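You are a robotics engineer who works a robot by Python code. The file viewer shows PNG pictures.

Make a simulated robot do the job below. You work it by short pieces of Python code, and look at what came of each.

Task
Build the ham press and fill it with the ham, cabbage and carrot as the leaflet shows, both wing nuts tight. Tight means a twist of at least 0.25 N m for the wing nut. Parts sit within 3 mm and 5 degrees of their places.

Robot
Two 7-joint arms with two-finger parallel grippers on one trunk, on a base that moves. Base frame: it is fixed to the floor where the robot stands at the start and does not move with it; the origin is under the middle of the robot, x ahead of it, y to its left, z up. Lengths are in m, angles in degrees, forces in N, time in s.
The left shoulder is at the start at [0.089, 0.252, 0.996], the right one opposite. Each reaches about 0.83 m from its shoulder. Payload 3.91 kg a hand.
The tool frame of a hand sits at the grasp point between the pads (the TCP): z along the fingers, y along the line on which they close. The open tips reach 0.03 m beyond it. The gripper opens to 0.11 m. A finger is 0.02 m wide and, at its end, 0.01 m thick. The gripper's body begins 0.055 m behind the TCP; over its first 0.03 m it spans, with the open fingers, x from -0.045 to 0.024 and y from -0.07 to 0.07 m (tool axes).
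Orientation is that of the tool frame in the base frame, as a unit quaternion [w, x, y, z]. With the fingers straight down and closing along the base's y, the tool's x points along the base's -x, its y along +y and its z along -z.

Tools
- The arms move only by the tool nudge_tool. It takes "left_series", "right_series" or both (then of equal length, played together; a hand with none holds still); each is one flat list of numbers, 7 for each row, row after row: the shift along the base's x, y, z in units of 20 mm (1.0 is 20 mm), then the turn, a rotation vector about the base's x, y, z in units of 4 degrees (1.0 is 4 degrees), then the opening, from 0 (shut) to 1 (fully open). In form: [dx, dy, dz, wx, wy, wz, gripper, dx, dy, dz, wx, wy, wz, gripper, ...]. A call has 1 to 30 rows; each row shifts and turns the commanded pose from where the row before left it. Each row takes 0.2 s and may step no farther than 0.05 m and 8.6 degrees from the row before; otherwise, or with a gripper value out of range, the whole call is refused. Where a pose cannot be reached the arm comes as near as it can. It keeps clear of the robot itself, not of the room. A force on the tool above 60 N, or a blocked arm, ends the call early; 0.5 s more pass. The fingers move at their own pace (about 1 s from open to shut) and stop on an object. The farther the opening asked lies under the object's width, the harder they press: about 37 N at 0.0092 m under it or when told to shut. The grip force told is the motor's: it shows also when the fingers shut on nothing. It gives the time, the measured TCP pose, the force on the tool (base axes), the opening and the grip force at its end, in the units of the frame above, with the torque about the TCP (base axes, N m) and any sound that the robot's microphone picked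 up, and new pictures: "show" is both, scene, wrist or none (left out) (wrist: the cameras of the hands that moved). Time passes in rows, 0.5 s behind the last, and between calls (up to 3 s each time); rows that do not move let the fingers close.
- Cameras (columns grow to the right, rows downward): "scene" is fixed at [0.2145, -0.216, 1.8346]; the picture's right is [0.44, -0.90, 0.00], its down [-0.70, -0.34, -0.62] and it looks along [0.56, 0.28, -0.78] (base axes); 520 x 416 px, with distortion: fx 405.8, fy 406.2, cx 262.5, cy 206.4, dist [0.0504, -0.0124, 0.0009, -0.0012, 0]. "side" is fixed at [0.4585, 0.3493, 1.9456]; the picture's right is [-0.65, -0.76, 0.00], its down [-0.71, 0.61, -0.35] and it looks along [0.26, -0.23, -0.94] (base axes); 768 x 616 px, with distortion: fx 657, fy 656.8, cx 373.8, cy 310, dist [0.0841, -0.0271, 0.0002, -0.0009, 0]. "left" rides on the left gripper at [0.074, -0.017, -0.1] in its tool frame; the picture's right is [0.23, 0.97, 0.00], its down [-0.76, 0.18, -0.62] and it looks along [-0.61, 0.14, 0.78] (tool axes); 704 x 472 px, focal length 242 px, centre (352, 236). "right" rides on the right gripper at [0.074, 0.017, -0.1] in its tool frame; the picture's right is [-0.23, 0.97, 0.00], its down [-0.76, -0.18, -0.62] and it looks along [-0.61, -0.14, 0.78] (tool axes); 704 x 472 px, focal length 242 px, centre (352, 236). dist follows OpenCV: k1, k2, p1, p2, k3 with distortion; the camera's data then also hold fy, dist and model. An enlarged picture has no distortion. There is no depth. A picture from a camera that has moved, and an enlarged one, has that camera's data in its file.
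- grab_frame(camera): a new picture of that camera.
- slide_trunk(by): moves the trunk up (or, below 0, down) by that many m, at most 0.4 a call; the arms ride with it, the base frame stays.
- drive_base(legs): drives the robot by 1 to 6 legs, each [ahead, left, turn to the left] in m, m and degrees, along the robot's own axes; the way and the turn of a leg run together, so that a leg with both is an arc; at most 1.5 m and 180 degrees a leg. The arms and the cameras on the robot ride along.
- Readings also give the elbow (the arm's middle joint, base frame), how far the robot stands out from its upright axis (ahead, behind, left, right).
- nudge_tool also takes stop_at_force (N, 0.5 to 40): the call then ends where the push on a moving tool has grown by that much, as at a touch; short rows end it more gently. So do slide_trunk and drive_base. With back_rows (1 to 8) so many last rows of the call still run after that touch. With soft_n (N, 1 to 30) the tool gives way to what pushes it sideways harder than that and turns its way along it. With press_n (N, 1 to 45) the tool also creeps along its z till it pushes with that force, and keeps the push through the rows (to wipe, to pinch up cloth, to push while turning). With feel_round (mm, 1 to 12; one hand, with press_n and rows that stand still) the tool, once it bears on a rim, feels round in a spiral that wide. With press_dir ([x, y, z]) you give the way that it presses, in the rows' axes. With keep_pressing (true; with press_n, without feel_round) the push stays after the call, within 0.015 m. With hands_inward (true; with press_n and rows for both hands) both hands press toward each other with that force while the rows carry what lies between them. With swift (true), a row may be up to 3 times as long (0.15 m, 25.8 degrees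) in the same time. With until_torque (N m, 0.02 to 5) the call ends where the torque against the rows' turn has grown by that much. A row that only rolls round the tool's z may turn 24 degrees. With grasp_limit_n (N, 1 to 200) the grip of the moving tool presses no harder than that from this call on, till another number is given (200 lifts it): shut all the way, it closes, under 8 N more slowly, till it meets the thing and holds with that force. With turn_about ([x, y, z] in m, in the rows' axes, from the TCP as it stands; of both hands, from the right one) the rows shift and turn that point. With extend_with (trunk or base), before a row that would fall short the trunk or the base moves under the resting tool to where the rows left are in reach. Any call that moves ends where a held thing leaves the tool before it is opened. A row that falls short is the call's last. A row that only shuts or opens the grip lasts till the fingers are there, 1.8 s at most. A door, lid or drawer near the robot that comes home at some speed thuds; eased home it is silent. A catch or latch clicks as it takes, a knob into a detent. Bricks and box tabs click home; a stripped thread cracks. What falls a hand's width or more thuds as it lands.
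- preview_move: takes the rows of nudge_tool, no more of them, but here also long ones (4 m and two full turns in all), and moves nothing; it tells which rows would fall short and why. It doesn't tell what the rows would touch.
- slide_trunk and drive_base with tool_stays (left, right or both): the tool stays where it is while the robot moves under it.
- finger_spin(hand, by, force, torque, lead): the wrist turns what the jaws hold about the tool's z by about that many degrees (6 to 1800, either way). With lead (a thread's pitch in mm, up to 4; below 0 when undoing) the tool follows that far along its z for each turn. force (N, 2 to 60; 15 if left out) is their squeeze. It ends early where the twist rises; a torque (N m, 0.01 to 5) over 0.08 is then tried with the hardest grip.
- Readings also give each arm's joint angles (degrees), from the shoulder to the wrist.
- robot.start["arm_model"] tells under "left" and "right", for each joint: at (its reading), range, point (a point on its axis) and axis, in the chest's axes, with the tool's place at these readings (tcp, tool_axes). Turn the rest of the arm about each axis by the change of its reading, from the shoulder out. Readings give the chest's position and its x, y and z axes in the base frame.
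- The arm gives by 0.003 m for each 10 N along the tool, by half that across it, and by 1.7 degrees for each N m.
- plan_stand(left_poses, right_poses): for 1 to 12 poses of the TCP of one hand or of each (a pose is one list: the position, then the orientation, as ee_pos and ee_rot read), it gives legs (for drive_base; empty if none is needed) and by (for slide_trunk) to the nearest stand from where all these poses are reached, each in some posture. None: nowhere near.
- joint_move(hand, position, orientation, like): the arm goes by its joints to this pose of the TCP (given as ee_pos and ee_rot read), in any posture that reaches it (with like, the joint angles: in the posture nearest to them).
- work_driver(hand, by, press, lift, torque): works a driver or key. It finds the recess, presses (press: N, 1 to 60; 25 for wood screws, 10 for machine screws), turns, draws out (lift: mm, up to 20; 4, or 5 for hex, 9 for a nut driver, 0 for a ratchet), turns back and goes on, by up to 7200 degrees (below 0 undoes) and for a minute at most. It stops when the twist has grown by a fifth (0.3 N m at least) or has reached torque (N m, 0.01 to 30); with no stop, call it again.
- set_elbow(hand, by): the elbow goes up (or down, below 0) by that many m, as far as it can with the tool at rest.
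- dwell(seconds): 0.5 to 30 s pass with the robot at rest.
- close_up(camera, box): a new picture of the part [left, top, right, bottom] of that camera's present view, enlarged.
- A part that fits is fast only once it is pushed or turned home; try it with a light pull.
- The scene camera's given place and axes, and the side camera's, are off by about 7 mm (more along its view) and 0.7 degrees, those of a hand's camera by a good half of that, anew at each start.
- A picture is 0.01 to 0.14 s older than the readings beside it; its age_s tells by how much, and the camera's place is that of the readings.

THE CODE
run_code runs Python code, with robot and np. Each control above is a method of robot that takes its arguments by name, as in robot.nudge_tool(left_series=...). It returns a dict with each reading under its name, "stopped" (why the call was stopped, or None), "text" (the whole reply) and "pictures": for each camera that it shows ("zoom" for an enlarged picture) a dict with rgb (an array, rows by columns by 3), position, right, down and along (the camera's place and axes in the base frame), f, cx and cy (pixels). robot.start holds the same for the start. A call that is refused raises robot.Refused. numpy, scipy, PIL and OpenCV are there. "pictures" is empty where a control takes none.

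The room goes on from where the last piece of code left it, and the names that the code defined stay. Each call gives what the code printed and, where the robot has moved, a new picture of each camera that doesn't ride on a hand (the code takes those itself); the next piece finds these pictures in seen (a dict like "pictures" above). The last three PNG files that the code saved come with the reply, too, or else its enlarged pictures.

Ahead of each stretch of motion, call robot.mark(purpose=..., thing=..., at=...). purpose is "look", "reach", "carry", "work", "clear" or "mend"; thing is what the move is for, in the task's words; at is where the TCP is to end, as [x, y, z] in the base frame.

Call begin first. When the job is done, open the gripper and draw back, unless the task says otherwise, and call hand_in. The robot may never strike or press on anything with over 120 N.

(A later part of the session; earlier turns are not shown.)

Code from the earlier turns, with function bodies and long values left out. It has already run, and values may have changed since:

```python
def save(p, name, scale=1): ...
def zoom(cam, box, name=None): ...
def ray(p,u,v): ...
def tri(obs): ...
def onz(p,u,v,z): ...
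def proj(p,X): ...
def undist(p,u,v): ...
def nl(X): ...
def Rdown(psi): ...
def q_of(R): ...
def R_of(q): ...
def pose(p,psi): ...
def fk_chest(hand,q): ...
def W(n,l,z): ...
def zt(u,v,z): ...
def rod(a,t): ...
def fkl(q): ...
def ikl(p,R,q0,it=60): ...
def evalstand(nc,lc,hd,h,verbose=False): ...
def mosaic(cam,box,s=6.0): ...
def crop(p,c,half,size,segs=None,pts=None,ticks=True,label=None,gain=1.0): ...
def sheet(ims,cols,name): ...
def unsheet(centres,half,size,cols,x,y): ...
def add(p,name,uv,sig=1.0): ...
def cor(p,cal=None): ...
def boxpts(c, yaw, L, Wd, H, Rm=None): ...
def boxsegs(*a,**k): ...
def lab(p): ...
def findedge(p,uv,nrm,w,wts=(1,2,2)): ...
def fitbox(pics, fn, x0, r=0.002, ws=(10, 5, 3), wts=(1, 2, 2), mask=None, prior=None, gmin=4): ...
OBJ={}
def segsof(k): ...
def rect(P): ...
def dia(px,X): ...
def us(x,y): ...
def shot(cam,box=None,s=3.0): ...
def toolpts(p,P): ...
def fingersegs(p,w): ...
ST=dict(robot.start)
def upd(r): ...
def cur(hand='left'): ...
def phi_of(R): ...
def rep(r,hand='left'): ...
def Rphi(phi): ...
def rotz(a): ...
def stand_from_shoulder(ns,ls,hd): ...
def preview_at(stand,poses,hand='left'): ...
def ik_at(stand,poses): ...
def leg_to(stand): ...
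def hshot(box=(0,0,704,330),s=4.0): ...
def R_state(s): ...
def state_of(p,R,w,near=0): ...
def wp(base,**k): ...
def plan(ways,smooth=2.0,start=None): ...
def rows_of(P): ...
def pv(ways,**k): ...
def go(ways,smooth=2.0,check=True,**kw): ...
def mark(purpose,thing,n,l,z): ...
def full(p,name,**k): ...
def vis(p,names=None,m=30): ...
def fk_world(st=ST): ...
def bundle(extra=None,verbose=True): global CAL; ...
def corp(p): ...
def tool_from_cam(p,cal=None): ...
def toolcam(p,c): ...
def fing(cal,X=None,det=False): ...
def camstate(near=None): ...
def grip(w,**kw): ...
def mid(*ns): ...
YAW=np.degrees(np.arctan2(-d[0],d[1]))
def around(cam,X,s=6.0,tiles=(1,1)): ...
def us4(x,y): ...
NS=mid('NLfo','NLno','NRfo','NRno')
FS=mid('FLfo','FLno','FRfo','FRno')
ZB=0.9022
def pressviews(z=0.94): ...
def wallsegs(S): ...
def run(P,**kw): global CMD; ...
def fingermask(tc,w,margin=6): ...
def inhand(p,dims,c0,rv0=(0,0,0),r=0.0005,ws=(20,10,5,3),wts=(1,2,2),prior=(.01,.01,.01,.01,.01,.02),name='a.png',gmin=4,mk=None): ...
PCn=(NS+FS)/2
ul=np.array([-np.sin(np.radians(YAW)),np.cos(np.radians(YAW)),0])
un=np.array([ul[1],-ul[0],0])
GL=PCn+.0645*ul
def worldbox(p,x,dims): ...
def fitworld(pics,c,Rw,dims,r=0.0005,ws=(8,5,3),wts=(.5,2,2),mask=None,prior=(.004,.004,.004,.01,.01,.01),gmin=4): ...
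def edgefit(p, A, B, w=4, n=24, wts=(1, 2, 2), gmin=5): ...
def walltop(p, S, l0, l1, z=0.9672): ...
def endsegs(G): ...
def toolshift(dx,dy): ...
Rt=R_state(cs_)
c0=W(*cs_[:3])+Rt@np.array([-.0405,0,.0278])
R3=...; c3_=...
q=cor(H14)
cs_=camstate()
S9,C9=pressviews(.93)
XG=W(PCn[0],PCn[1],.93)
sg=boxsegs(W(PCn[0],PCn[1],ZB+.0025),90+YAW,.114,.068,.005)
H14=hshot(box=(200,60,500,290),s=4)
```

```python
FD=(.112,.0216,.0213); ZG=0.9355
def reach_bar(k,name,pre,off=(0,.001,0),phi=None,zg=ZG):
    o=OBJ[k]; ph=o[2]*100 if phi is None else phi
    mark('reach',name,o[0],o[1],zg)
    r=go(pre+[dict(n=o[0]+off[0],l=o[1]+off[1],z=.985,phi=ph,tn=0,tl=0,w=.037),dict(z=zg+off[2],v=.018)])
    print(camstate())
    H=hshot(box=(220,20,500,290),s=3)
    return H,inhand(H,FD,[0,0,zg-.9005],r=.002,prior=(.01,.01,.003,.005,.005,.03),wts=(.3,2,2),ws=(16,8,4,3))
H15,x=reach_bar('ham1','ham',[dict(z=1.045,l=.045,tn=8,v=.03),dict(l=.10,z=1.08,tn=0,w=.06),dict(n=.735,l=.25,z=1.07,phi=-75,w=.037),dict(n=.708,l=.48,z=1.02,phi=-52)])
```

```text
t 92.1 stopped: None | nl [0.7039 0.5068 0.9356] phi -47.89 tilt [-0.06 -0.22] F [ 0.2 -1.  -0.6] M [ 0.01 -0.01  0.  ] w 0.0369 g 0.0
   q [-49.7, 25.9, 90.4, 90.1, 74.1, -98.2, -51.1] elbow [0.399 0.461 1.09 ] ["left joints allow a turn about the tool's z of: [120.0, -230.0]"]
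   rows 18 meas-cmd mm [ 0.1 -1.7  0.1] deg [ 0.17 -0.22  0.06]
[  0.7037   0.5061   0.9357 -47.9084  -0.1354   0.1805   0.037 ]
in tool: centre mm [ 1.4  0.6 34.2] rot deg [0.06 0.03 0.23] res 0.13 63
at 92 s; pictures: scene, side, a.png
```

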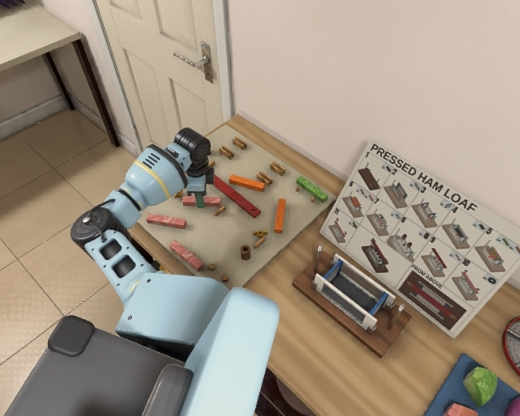

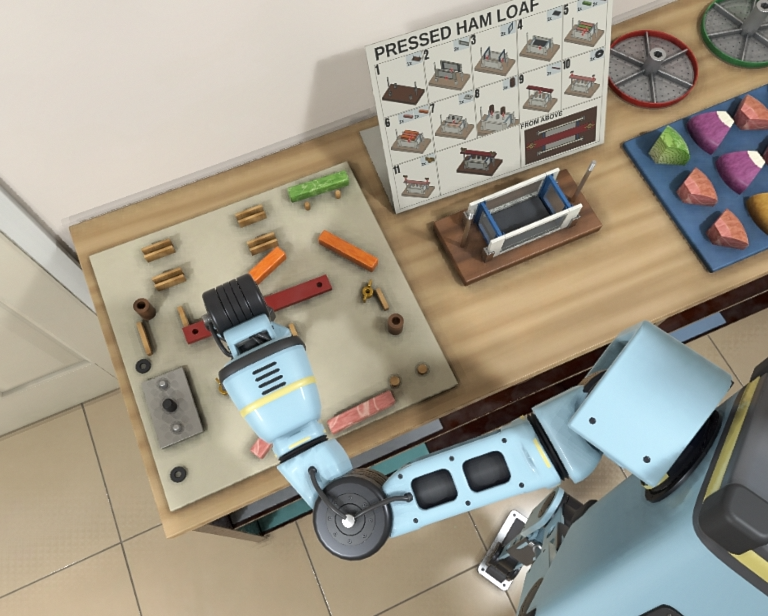

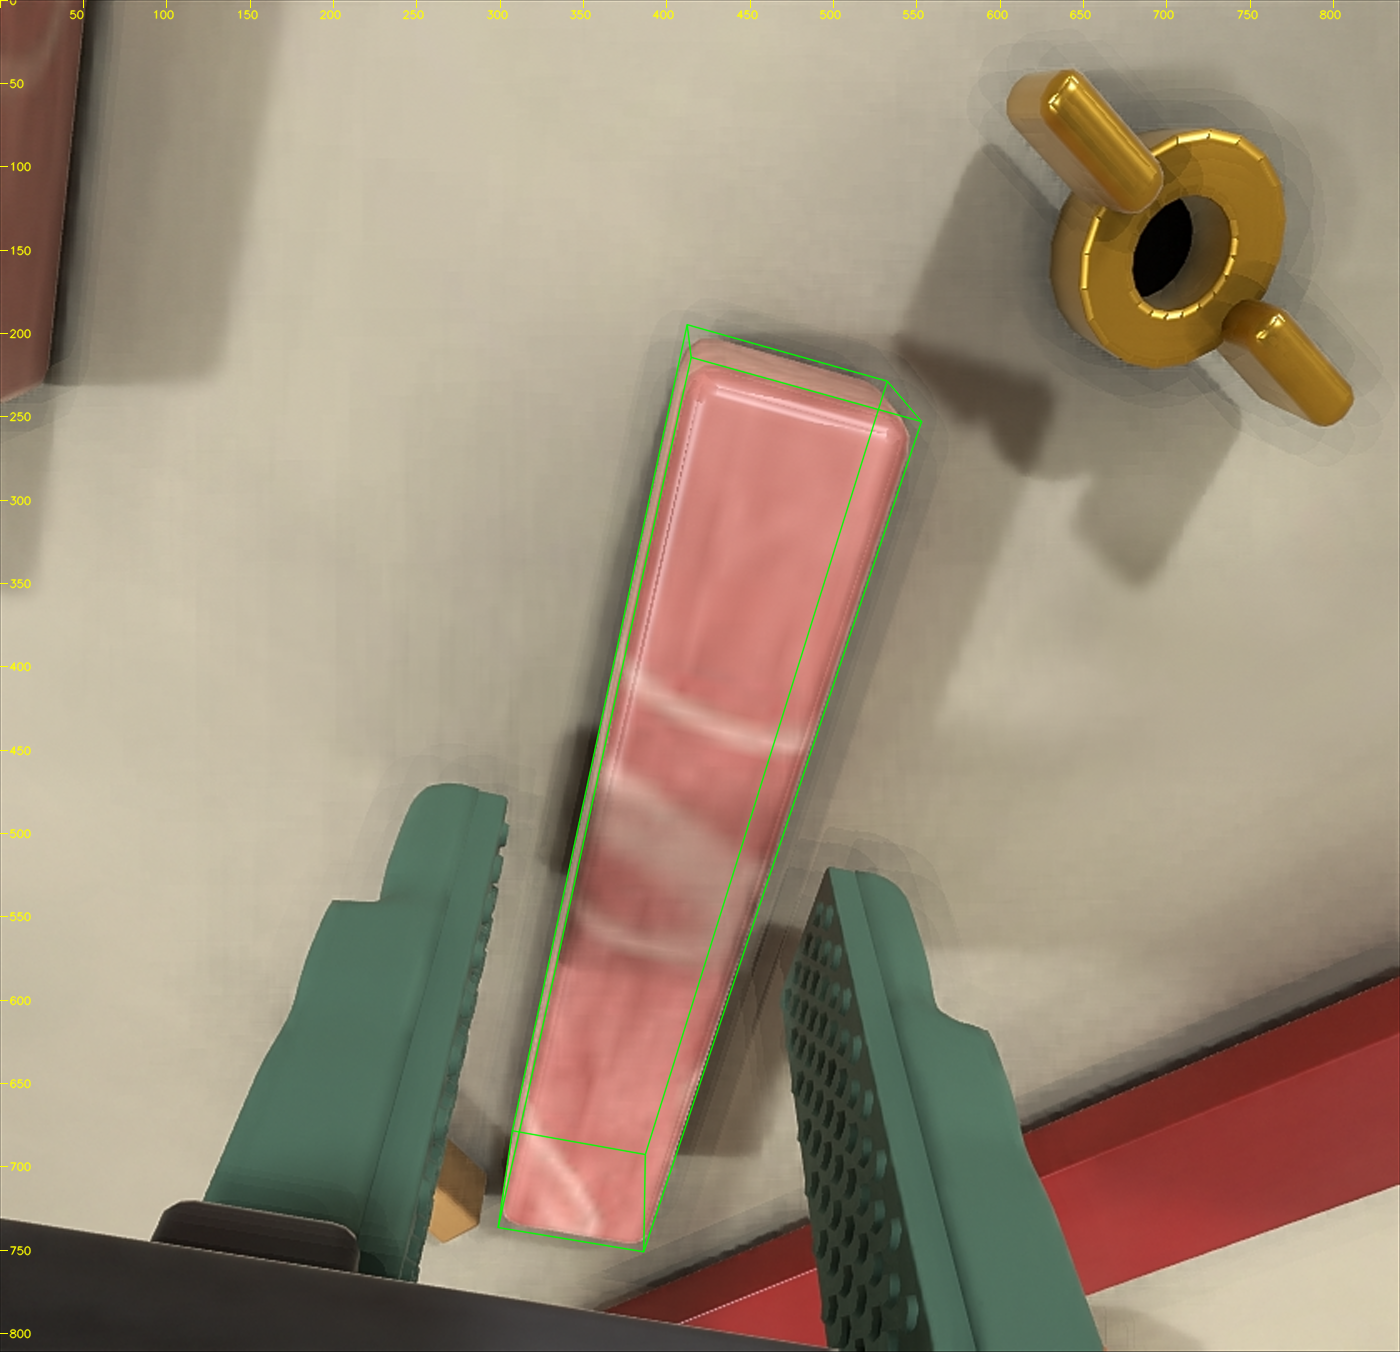

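```python
S10,C10=pressviews()
for nm,S in (('near',NS),('far',FS)):
    print(nm,[(float(walltop(S10,S,l0,l1)[0]),float(walltop(C10,S,l0,l1)[0])) for l0,l1 in ((.073,.084),(.02,.05),(-.05,-.02),(-.084,-.073))])
r=run(plan([dict(**toolshift(.0008,.001),w=.03,t=1),dict(w=0,t=4)],smooth=1.0),grasp_limit_n=18)
assert 0.017<ST['left_gripper_width']<0.024
BC=PCn+.0002*un
def carry_bar(name,dn,zh,zend,pre,off=(-.0005,.001)):
    tg=BC+dn*un; mark('carry',name,tg[0],tg[1],zend)
    r=go(pre+[dict(n=tg[0]-.003,l=.20,z=1.095,phi=-88),dict(n=tg[0]+off[0],l=tg[1]+.012,z=1.09,phi=-90+YAW),dict(l=tg[1]+off[1],z=1.055,v=.028),dict(z=zh,v=.016)])
    return meas_bar(tg)
def meas_bar(tg,zc=.0352):
    cs_=camstate(); print(cs_)
    S9,C9=pressviews(cs_[2]-zc); Rt=R_state(cs_); c0=W(*cs_[:3])+Rt@np.array([0,0,zc])
    c3_,R3=fitworld([S9,C9],c0,Rt,FD,r=.002,ws=(12,8,5,3),wts=(.3,3,3),prior=(.004,.004,.003,.004,.006,.01),gmin=8,mask=lambda ip,X,q: ip==1 or nl(X)[0]<nl(c0)[0])
    sg=boxsegs(c3_,0,*FD,Rm=R3); print('target',tg[:2],'need mm',((tg-nl(c3_))[:2]*1e3).round(1))
    sheet([crop(S9,proj(S9,c3_),(260,190),750,segs=sg),crop(C9,proj(C9,c3_),(190,139),750,segs=sg)],2,'a.png')
    return c3_,R3
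c3_,R3=carry_bar('ham',.0232,1.017,.999,[dict(dz=.04,v=.025),dict(n=.72,l=.44,z=1.04,phi=-58)])
```

```text
near [(-0.24, -0.22), (-0.25, -0.19), (-0.26, -0.11), (-0.34, -0.11)]
far [(0.35, 0.36), (0.39, 0.36), (0.36, 0.46), (0.36, 0.51)]
t 93.9 stopped: None | nl [0.7036 0.5101 0.9343] phi -47.89 tilt [-0.06 -0.22] F [ 0.3 -0.9 -0.6] M [-0.04  0.03  0.03] w 0.0217 g 17.8
   q [-49.9, 26.0, 90.5, 89.5, 74.2, -98.1, -51.6] elbow [0.401 0.461 1.091] ["left joints allow a turn about the tool's z of: [120.0, -230.0]"]
   rows 6 meas-cmd mm [-0.4  0.3 -1.2] deg [ 0.17 -0.22  0.06]
t 98.4 stopped: None | nl [0.7756 0.0064 1.017 ] phi -89.63 tilt [0.07 0.09] F [ 0.2 -0.  -0.3] M [ 0.01  0.   -0.03] w 0.0217 g 17.1
   q [-60.4, 84.6, 90.6, 109.4, 91.7, -96.7, -13.5] elbow [0.669 0.296 1.172] ["left joints allow a turn about the tool's z of: [150.0, -180.0]"]
   rows 20 meas-cmd mm [ 0.3 -0.9  0. ] deg [ 0.17  0.09 -0.07]
[  0.7753   0.0057   1.0172 -89.5759   0.2284  -0.0059   0.    ]
world: centre [0.7752 0.0065 0.9824] shift mm [-0.1  0.7  0.4] phi,tn,tl [-89.73   0.23  -0.02] res 0.22 48
target [0.7758 0.0064] need mm [ 0.6 -0.1]
at 98 s; pictures: scene, side, a.png
```

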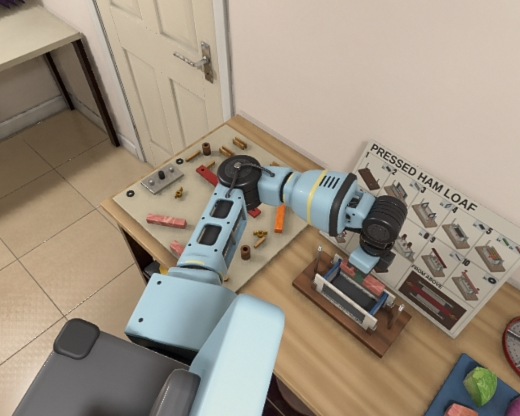

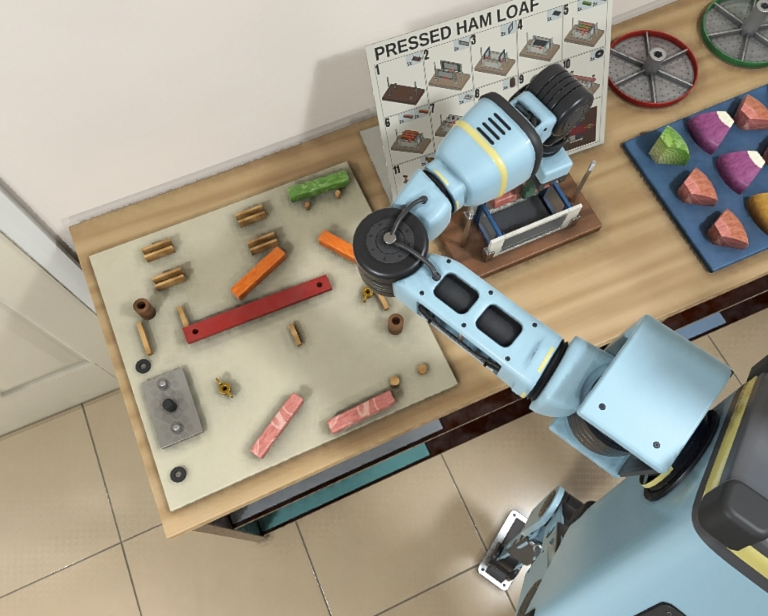

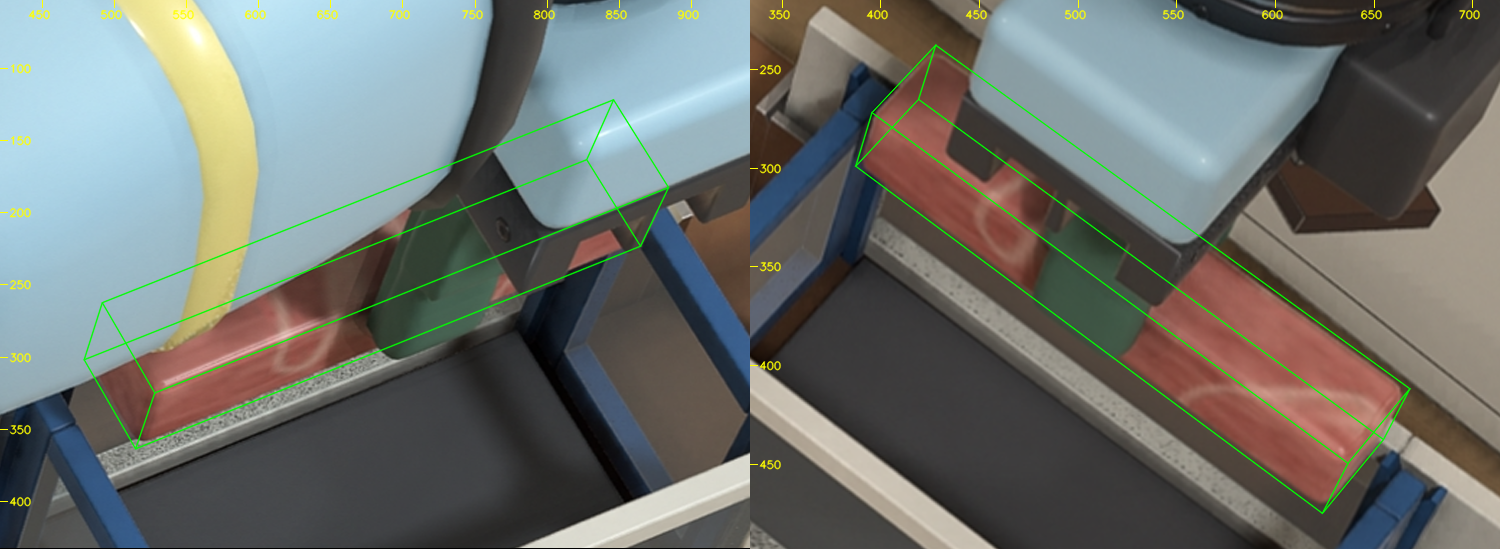

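```python
r=go([dict(dn=.0006,dz=-.003,dtn=-.2,dphi=-.1,t=1),dict(dz=-.0148,v=.005)],smooth=1.0,stop_at_force=3)
mark('clear','ham',.776,.006,1.08)
r=grip(0.029)
def look_bar(dn,zc,name='a.png',hand=True):
    tg=BC+dn*un; c0=W(tg[0],tg[1],zc); S9,C9=pressviews(zc); sg=boxsegs(c0,90+YAW,*FD)
    sheet([crop(S9,proj(S9,c0),(260,190),750,segs=sg),crop(C9,proj(C9,c0),(190,139),750,segs=sg)],2,name)
    if hand:
        H=hshot(box=(200,0,500,290),s=3); full(cor(H),'b.png',segs=sg+wallsegs(NS)+wallsegs(FS))
    return S9,C9
ZL1=ZB+.0045+.0107
S9,C9=look_bar(.0232,ZL1)
```

```text
t 99.7 stopped: None | nl [0.7768 0.0064 1.    ] phi -89.63 tilt [0.07 0.09] F [ 0.7 -0.1 -0.9] M [ 0.01  0.06 -0.01] w 0.0217 g 17.5
   q [-53.5, 84.4, 81.3, 109.3, 90.2, -94.6, -13.8] elbow [0.673 0.297 1.166] ["left joints allow a turn about the tool's z of: [150.0, -180.0]"]
   rows 5 meas-cmd mm [ 0.9 -1.   0.8] deg [ 0.27  0.29 -0.07]
t 100.3 stopped: None | nl [0.777  0.0063 1.    ] phi -89.63 tilt [0.07 0.09] F [-0.7  0.5  1.1] M [0.01 0.   0.03] w 0.0292 g 0.0
   q [-53.5, 84.4, 81.3, 109.3, 90.2, -94.6, -13.9] elbow [0.673 0.297 1.166] ["left joints allow a turn about the tool's z of: [150.0, -180.0]"]
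   rows 1 meas-cmd mm [ 1.1 -1.   0.8] deg [ 0.27  0.29 -0.07]
at 100 s; pictures: scene, side, a.png, b.png
```

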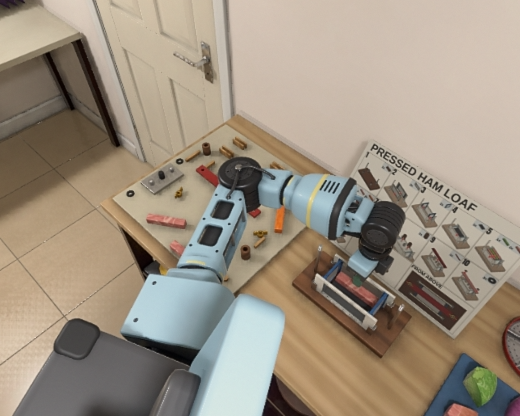

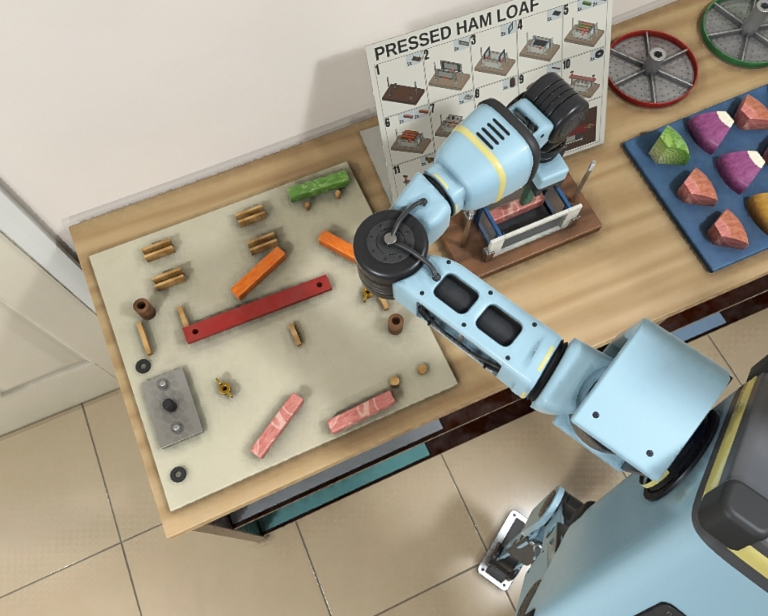

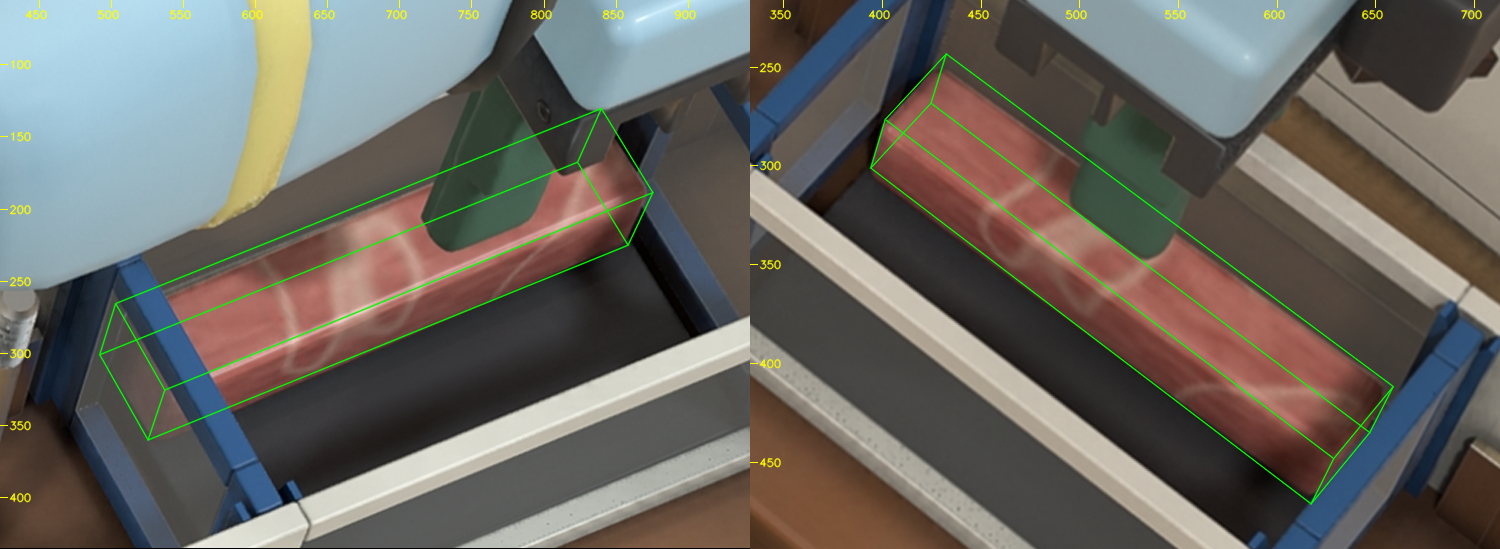

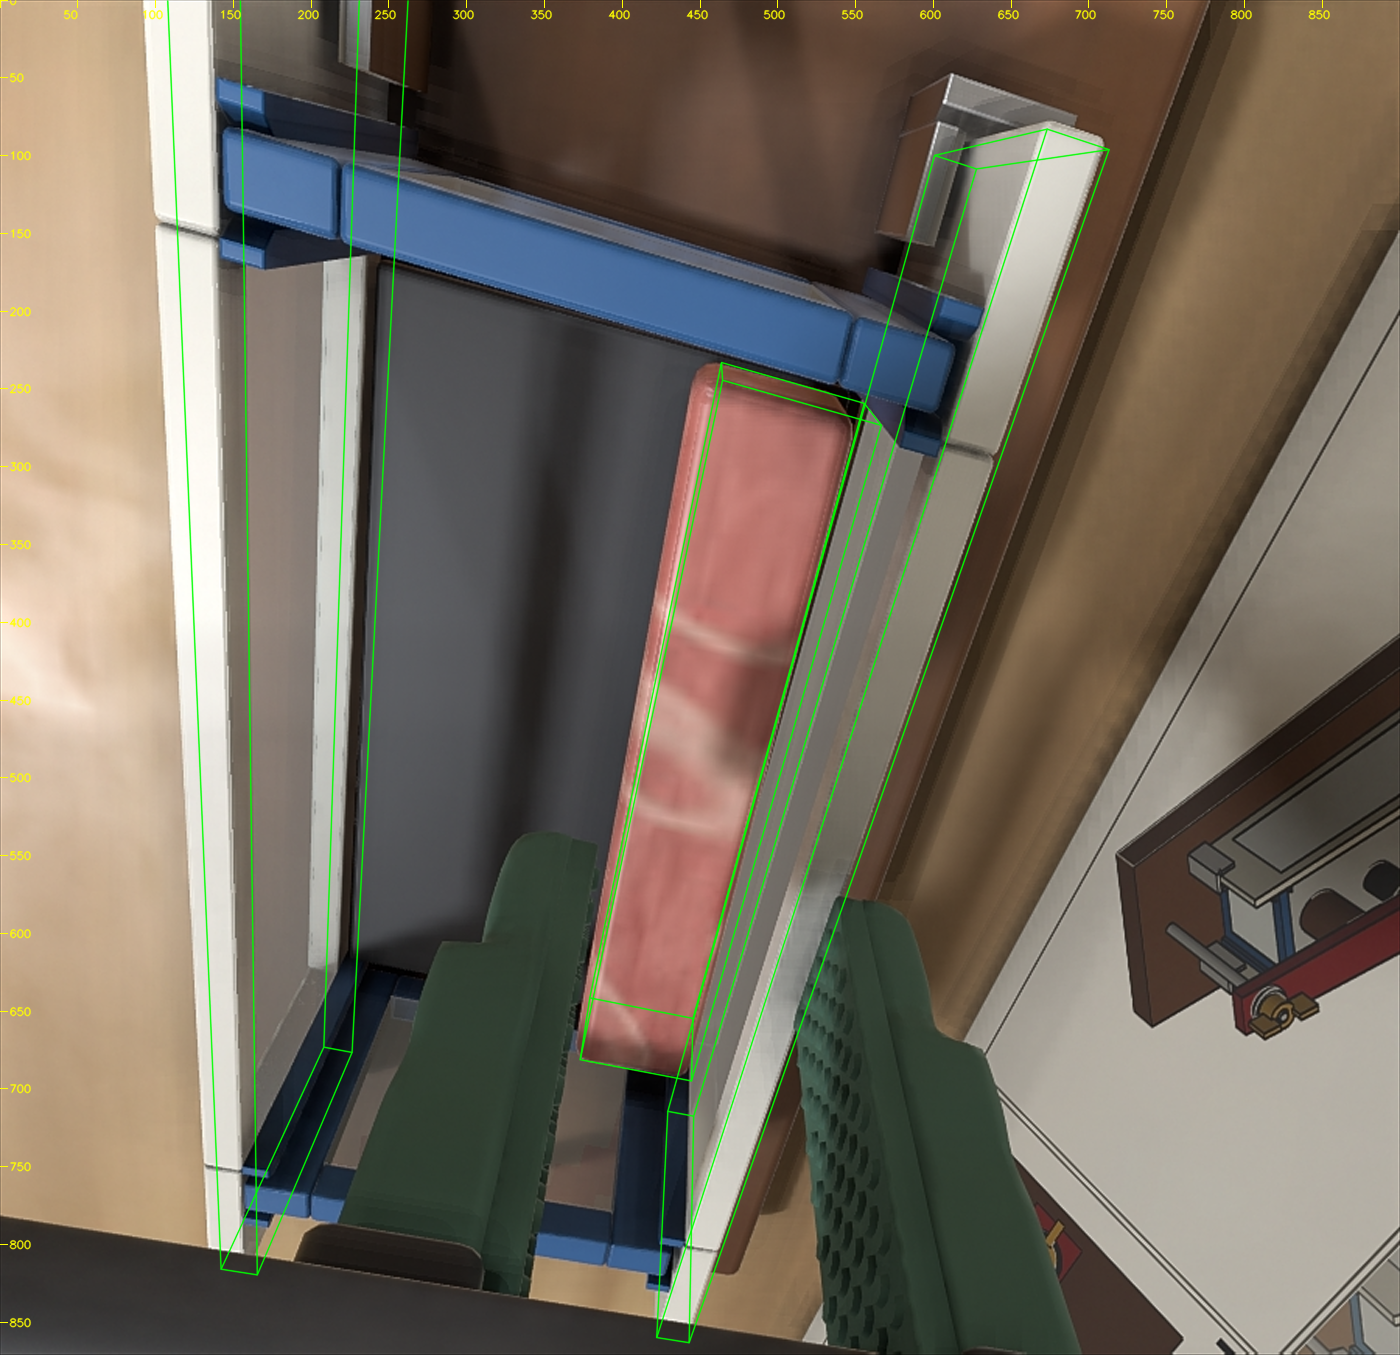

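```python
UP=[dict(z=1.05,v=.03,w=.033),dict(l=.06,z=1.08,w=.037)]
H15,x=reach_bar('ham2','ham',UP+[dict(n=.72,l=.25,z=1.07,phi=-78),dict(n=.60,l=.50,z=1.02,phi=-61)],off=(0,.002,0))
def fit_inbox(dn,zc,dl=0,views=None,ws=(12,8,5,3),wts=(.3,3,3),mask=None):
    tg=BC+dn*un; c0=W(tg[0],tg[1]+dl,zc); S9,C9=views or pressviews(zc)
    c,R=fitworld([S9,C9],c0,Rphi(-90+YAW),FD,r=.002,ws=ws,wts=wts,prior=(.004,.004,.002,.004,.01,.03),gmin=8,mask=mask)
    d=nl(c)-BC; print('   from box centre mm: n %.1f l %.1f, z %.4f'%(d@un*1e3,d@ul*1e3,c[2]))
    sg=boxsegs(c,0,*FD,Rm=R); sheet([crop(S9,proj(S9,c0),(260,190),750,segs=sg),crop(C9,proj(C9,c0),(190,139),750,segs=sg)],2,'b.png'); return c,R
c_h1=fit_inbox(.0225,ZL1)
```

```text
t 104.6 stopped: None | nl [0.5849 0.5265 0.9354] phi -57.94 tilt [-0.25 -0.03] F [-0.3 -0.3  0.4] M [-0.   -0.02  0.  ] w 0.0372 g 0.0
   q [-51.5, 6.8, 93.8, 103.4, 76.8, -99.0, -67.3] elbow [0.289 0.447 1.086] ["left joints allow a turn about the tool's z of: [100.0, -240.0]"]
   rows 20 meas-cmd mm [-1.6 -0.6 -0.1] deg [ 0.12 -0.03  0.25]
[  0.5858   0.5258   0.9361 -57.9382   0.0138   0.3022   0.037 ]
in tool: centre mm [-1.6  0.2 34.6] rot deg [-2.7  0.   0.1] res 0.2 61
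world: centre [0.7746 0.0064 0.9175] shift mm [-0.5  0.1  0.1] phi,tn,tl [-88.6    0.01  -0.71] res 0.18 85
   from box centre mm: n 22.0 l 0.1, z 0.9175
at 105 s; pictures: scene, side, a.png, b.png
```

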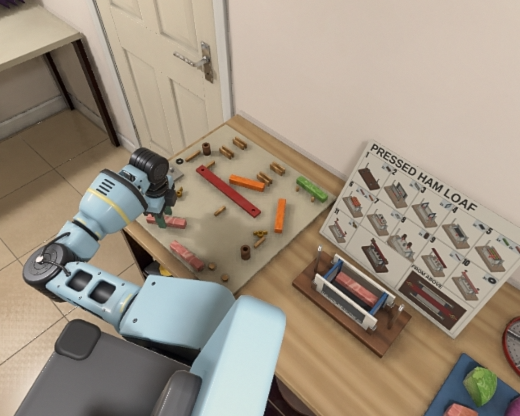

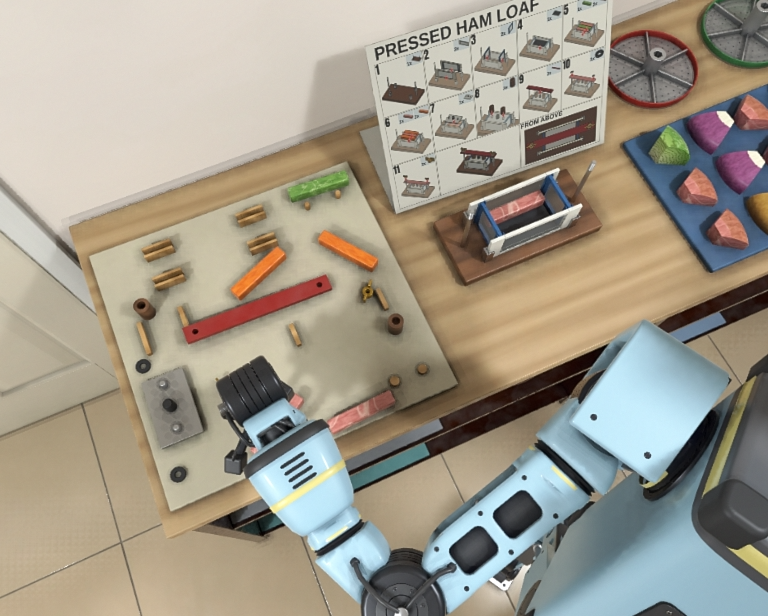

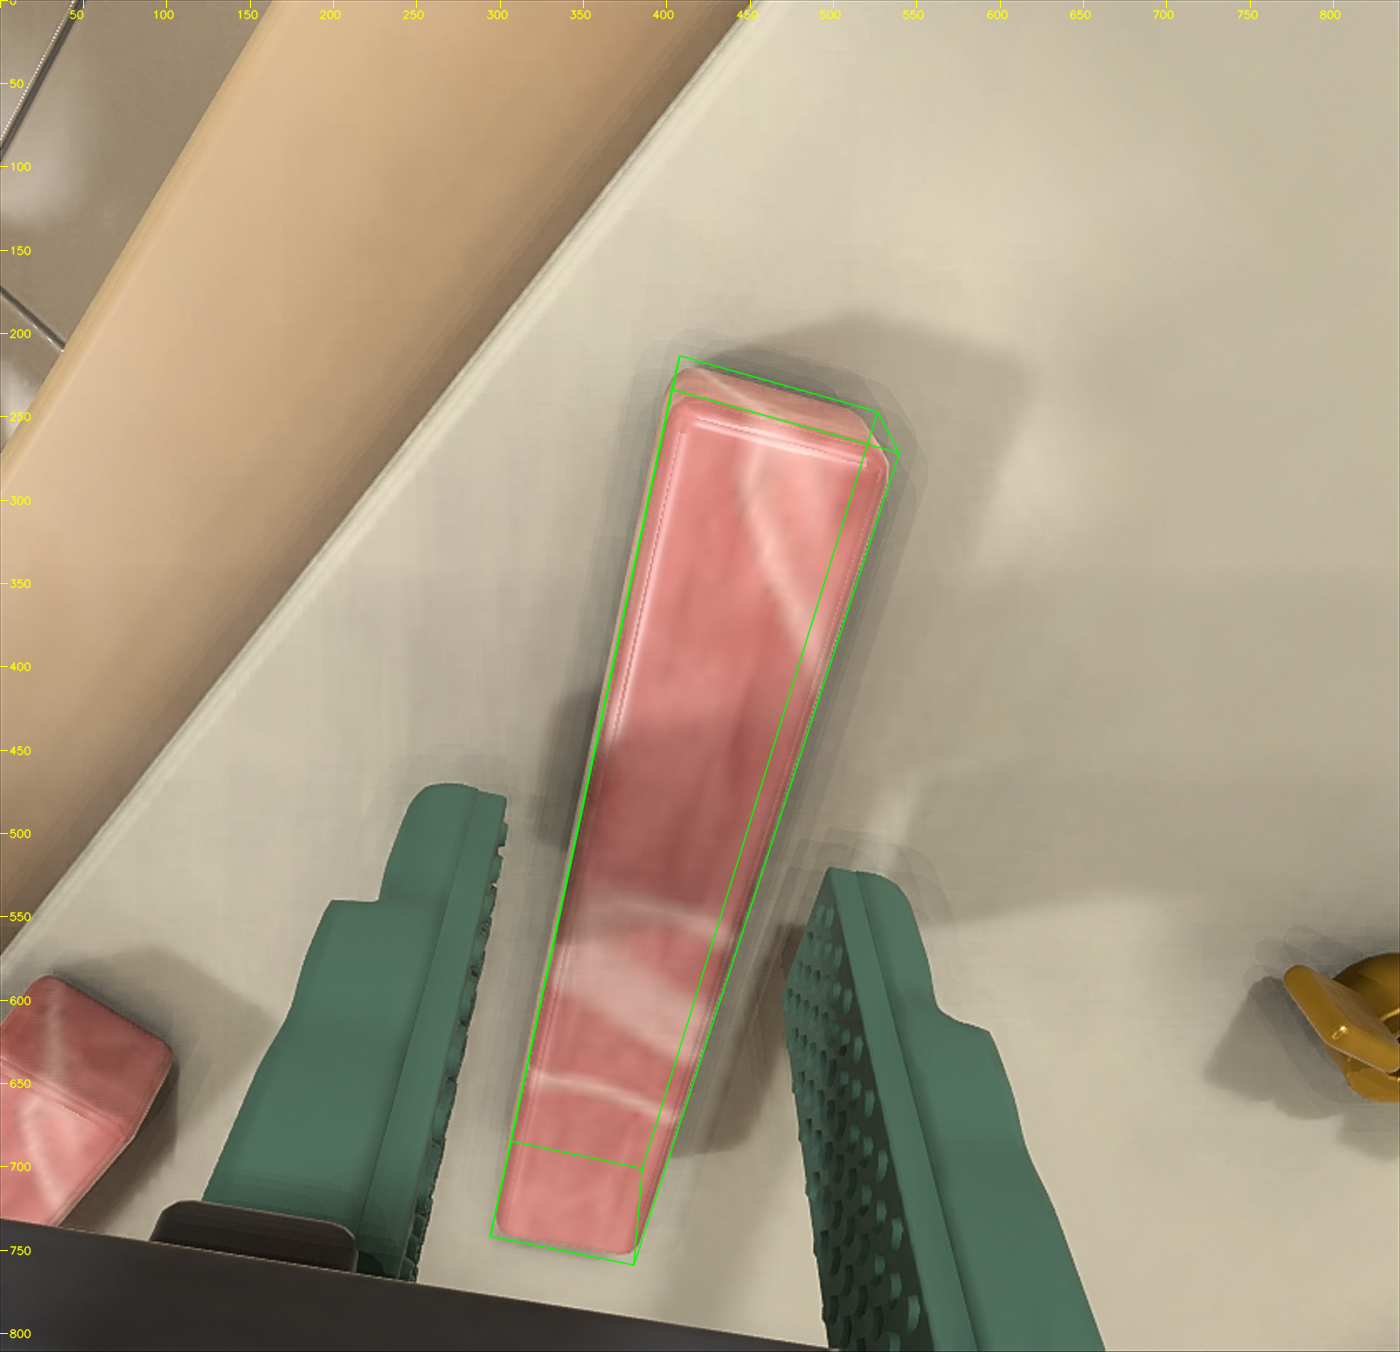

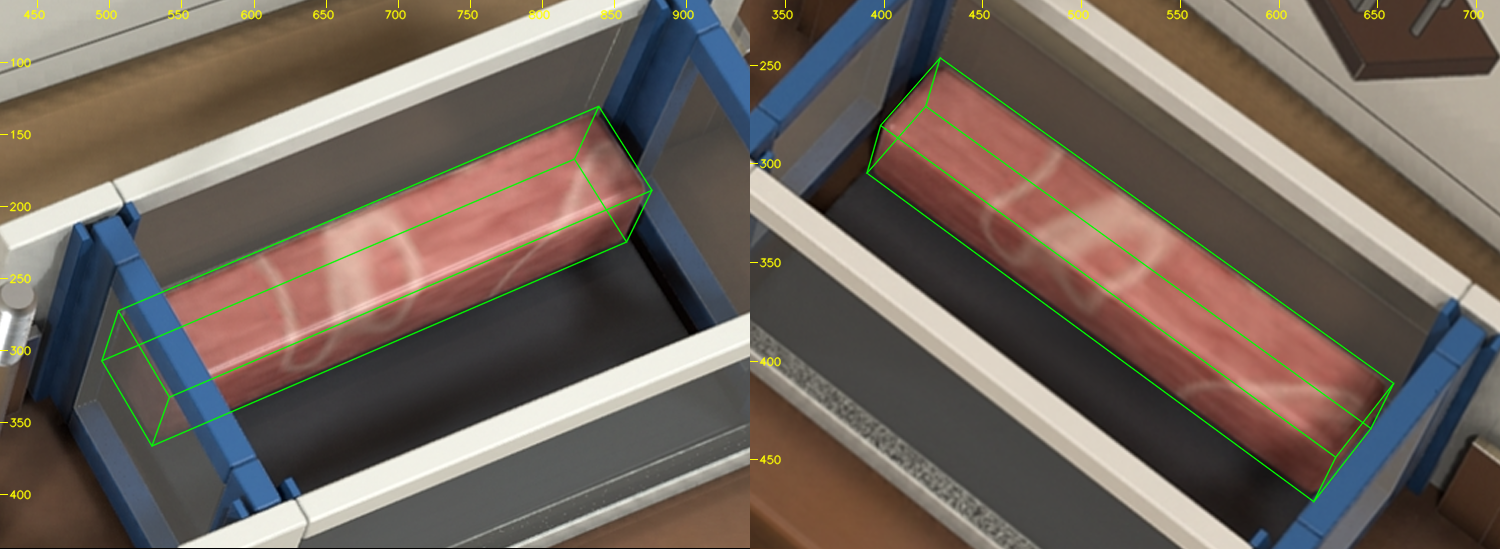

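```python
r=run(plan([dict(**toolshift(-.0019,.0001),w=.03,t=1),dict(w=0,t=4)],smooth=1.0))
assert 0.017<ST['left_gripper_width']<0.024
c3_,R3=carry_bar('ham',-.0234,1.017,.999,[dict(dz=.04,v=.025),dict(n=.63,l=.46,z=1.04,phi=-65)],off=(0,.001))
```

```text
t 106.5 stopped: None | nl [0.5872 0.5237 0.9349] phi -57.94 tilt [-0.25 -0.03] F [-0.7  0.5 -1.2] M [ 0.01 -0.01 -0.06] w 0.0211 g 17.2
   q [-51.5, 7.0, 93.7, 103.6, 76.8, -99.0, -66.8] elbow [0.292 0.449 1.086] ["left joints allow a turn about the tool's z of: [100.0, -240.0]"]
   rows 6 meas-cmd mm [-0.3 -1.9 -0.6] deg [ 0.12 -0.03  0.25]
t 111.0 stopped: None | nl [0.7311 0.0063 1.0141] phi -89.47 tilt [-0.28  0.2 ] F [-0.4 -0.  -1.1] M [-0.03  0.02  0.  ] w 0.0211 g 16.6
   q [-57.5, 82.4, 89.1, 118.9, 92.9, -97.5, -6.0] elbow [0.668 0.304 1.167] ["left joints allow a turn about the tool's z of: [160.0, -170.0]"]
   rows 20 meas-cmd mm [ 1.9 -0.9 -2.9] deg [0.33 0.2  0.28]
[  0.73     0.0066   1.0158 -89.5345   0.3214   0.3018   0.    ]
world: centre [0.7305 0.008  0.9803] shift mm [ 0.7  1.2 -0.3] phi,tn,tl [-89.49   0.3    0.3 ] res 0.13 39
target [0.7292 0.0062] need mm [-1.3 -1.8]
at 111 s; pictures: scene, side, a.png
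```

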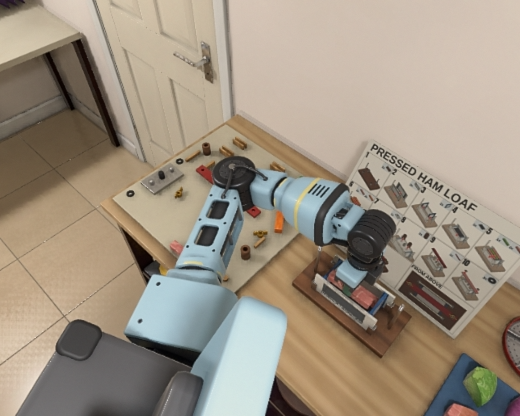

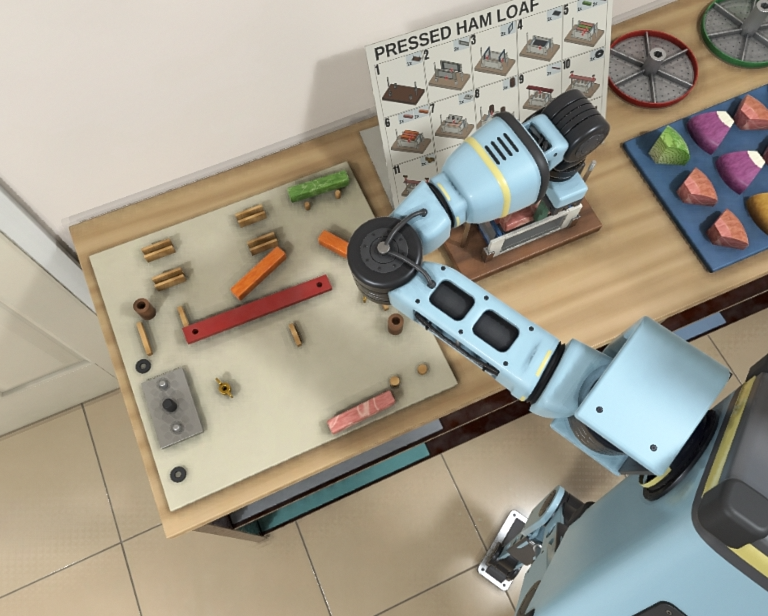

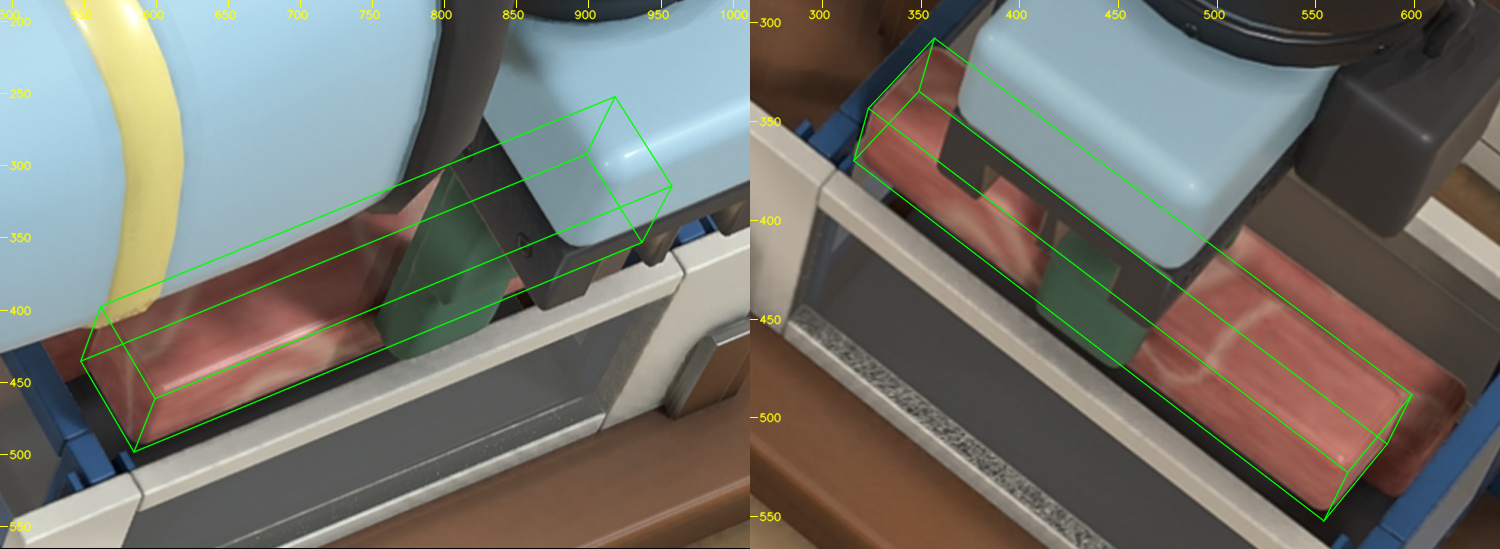

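```python
r=go([dict(dn=-.0015,dl=-.0015,dz=-.001,dtn=-.3,dtl=-.3,dphi=-.3,t=1.5),dict(dz=-.0153,v=.005)],smooth=1.0,stop_at_force=3)
mark('clear','ham',.729,.006,1.08)
r=grip(0.029)
S9,C9=look_bar(-.0234,ZL1)
```

```text
t 112.7 stopped: None | nl [0.728  0.0039 1.0009] phi -90.05 tilt [ 0.14 -0.39] F [ 0.   0.3 -1.3] M [ 0.01  0.01 -0.01] w 0.0211 g 17.2
   q [-51.1, 81.9, 82.0, 119.9, 91.3, -96.4, -6.0] elbow [0.667 0.309 1.154] ["left joints allow a turn about the tool's z of: [160.0, -170.0]"]
   rows 6 meas-cmd mm [ 0.3 -1.8  0.2] deg [ 0.06 -0.09  0.16]
t 113.2 stopped: None | nl [0.7279 0.0039 1.0007] phi -90.05 tilt [ 0.14 -0.39] F [ 0.8  0.1 -0.1] M [-0.02  0.    0.  ] w 0.0291 g 0.1
   q [-51.2, 81.9, 81.9, 119.8, 91.3, -96.3, -6.1] elbow [0.666 0.303 1.154] ["left joints allow a turn about the tool's z of: [160.0, -170.0]"]
   rows 1 meas-cmd mm [ 0.2 -1.8  0. ] deg [ 0.06 -0.09  0.16]
at 113 s; pictures: scene, side, a.png, b.png
```

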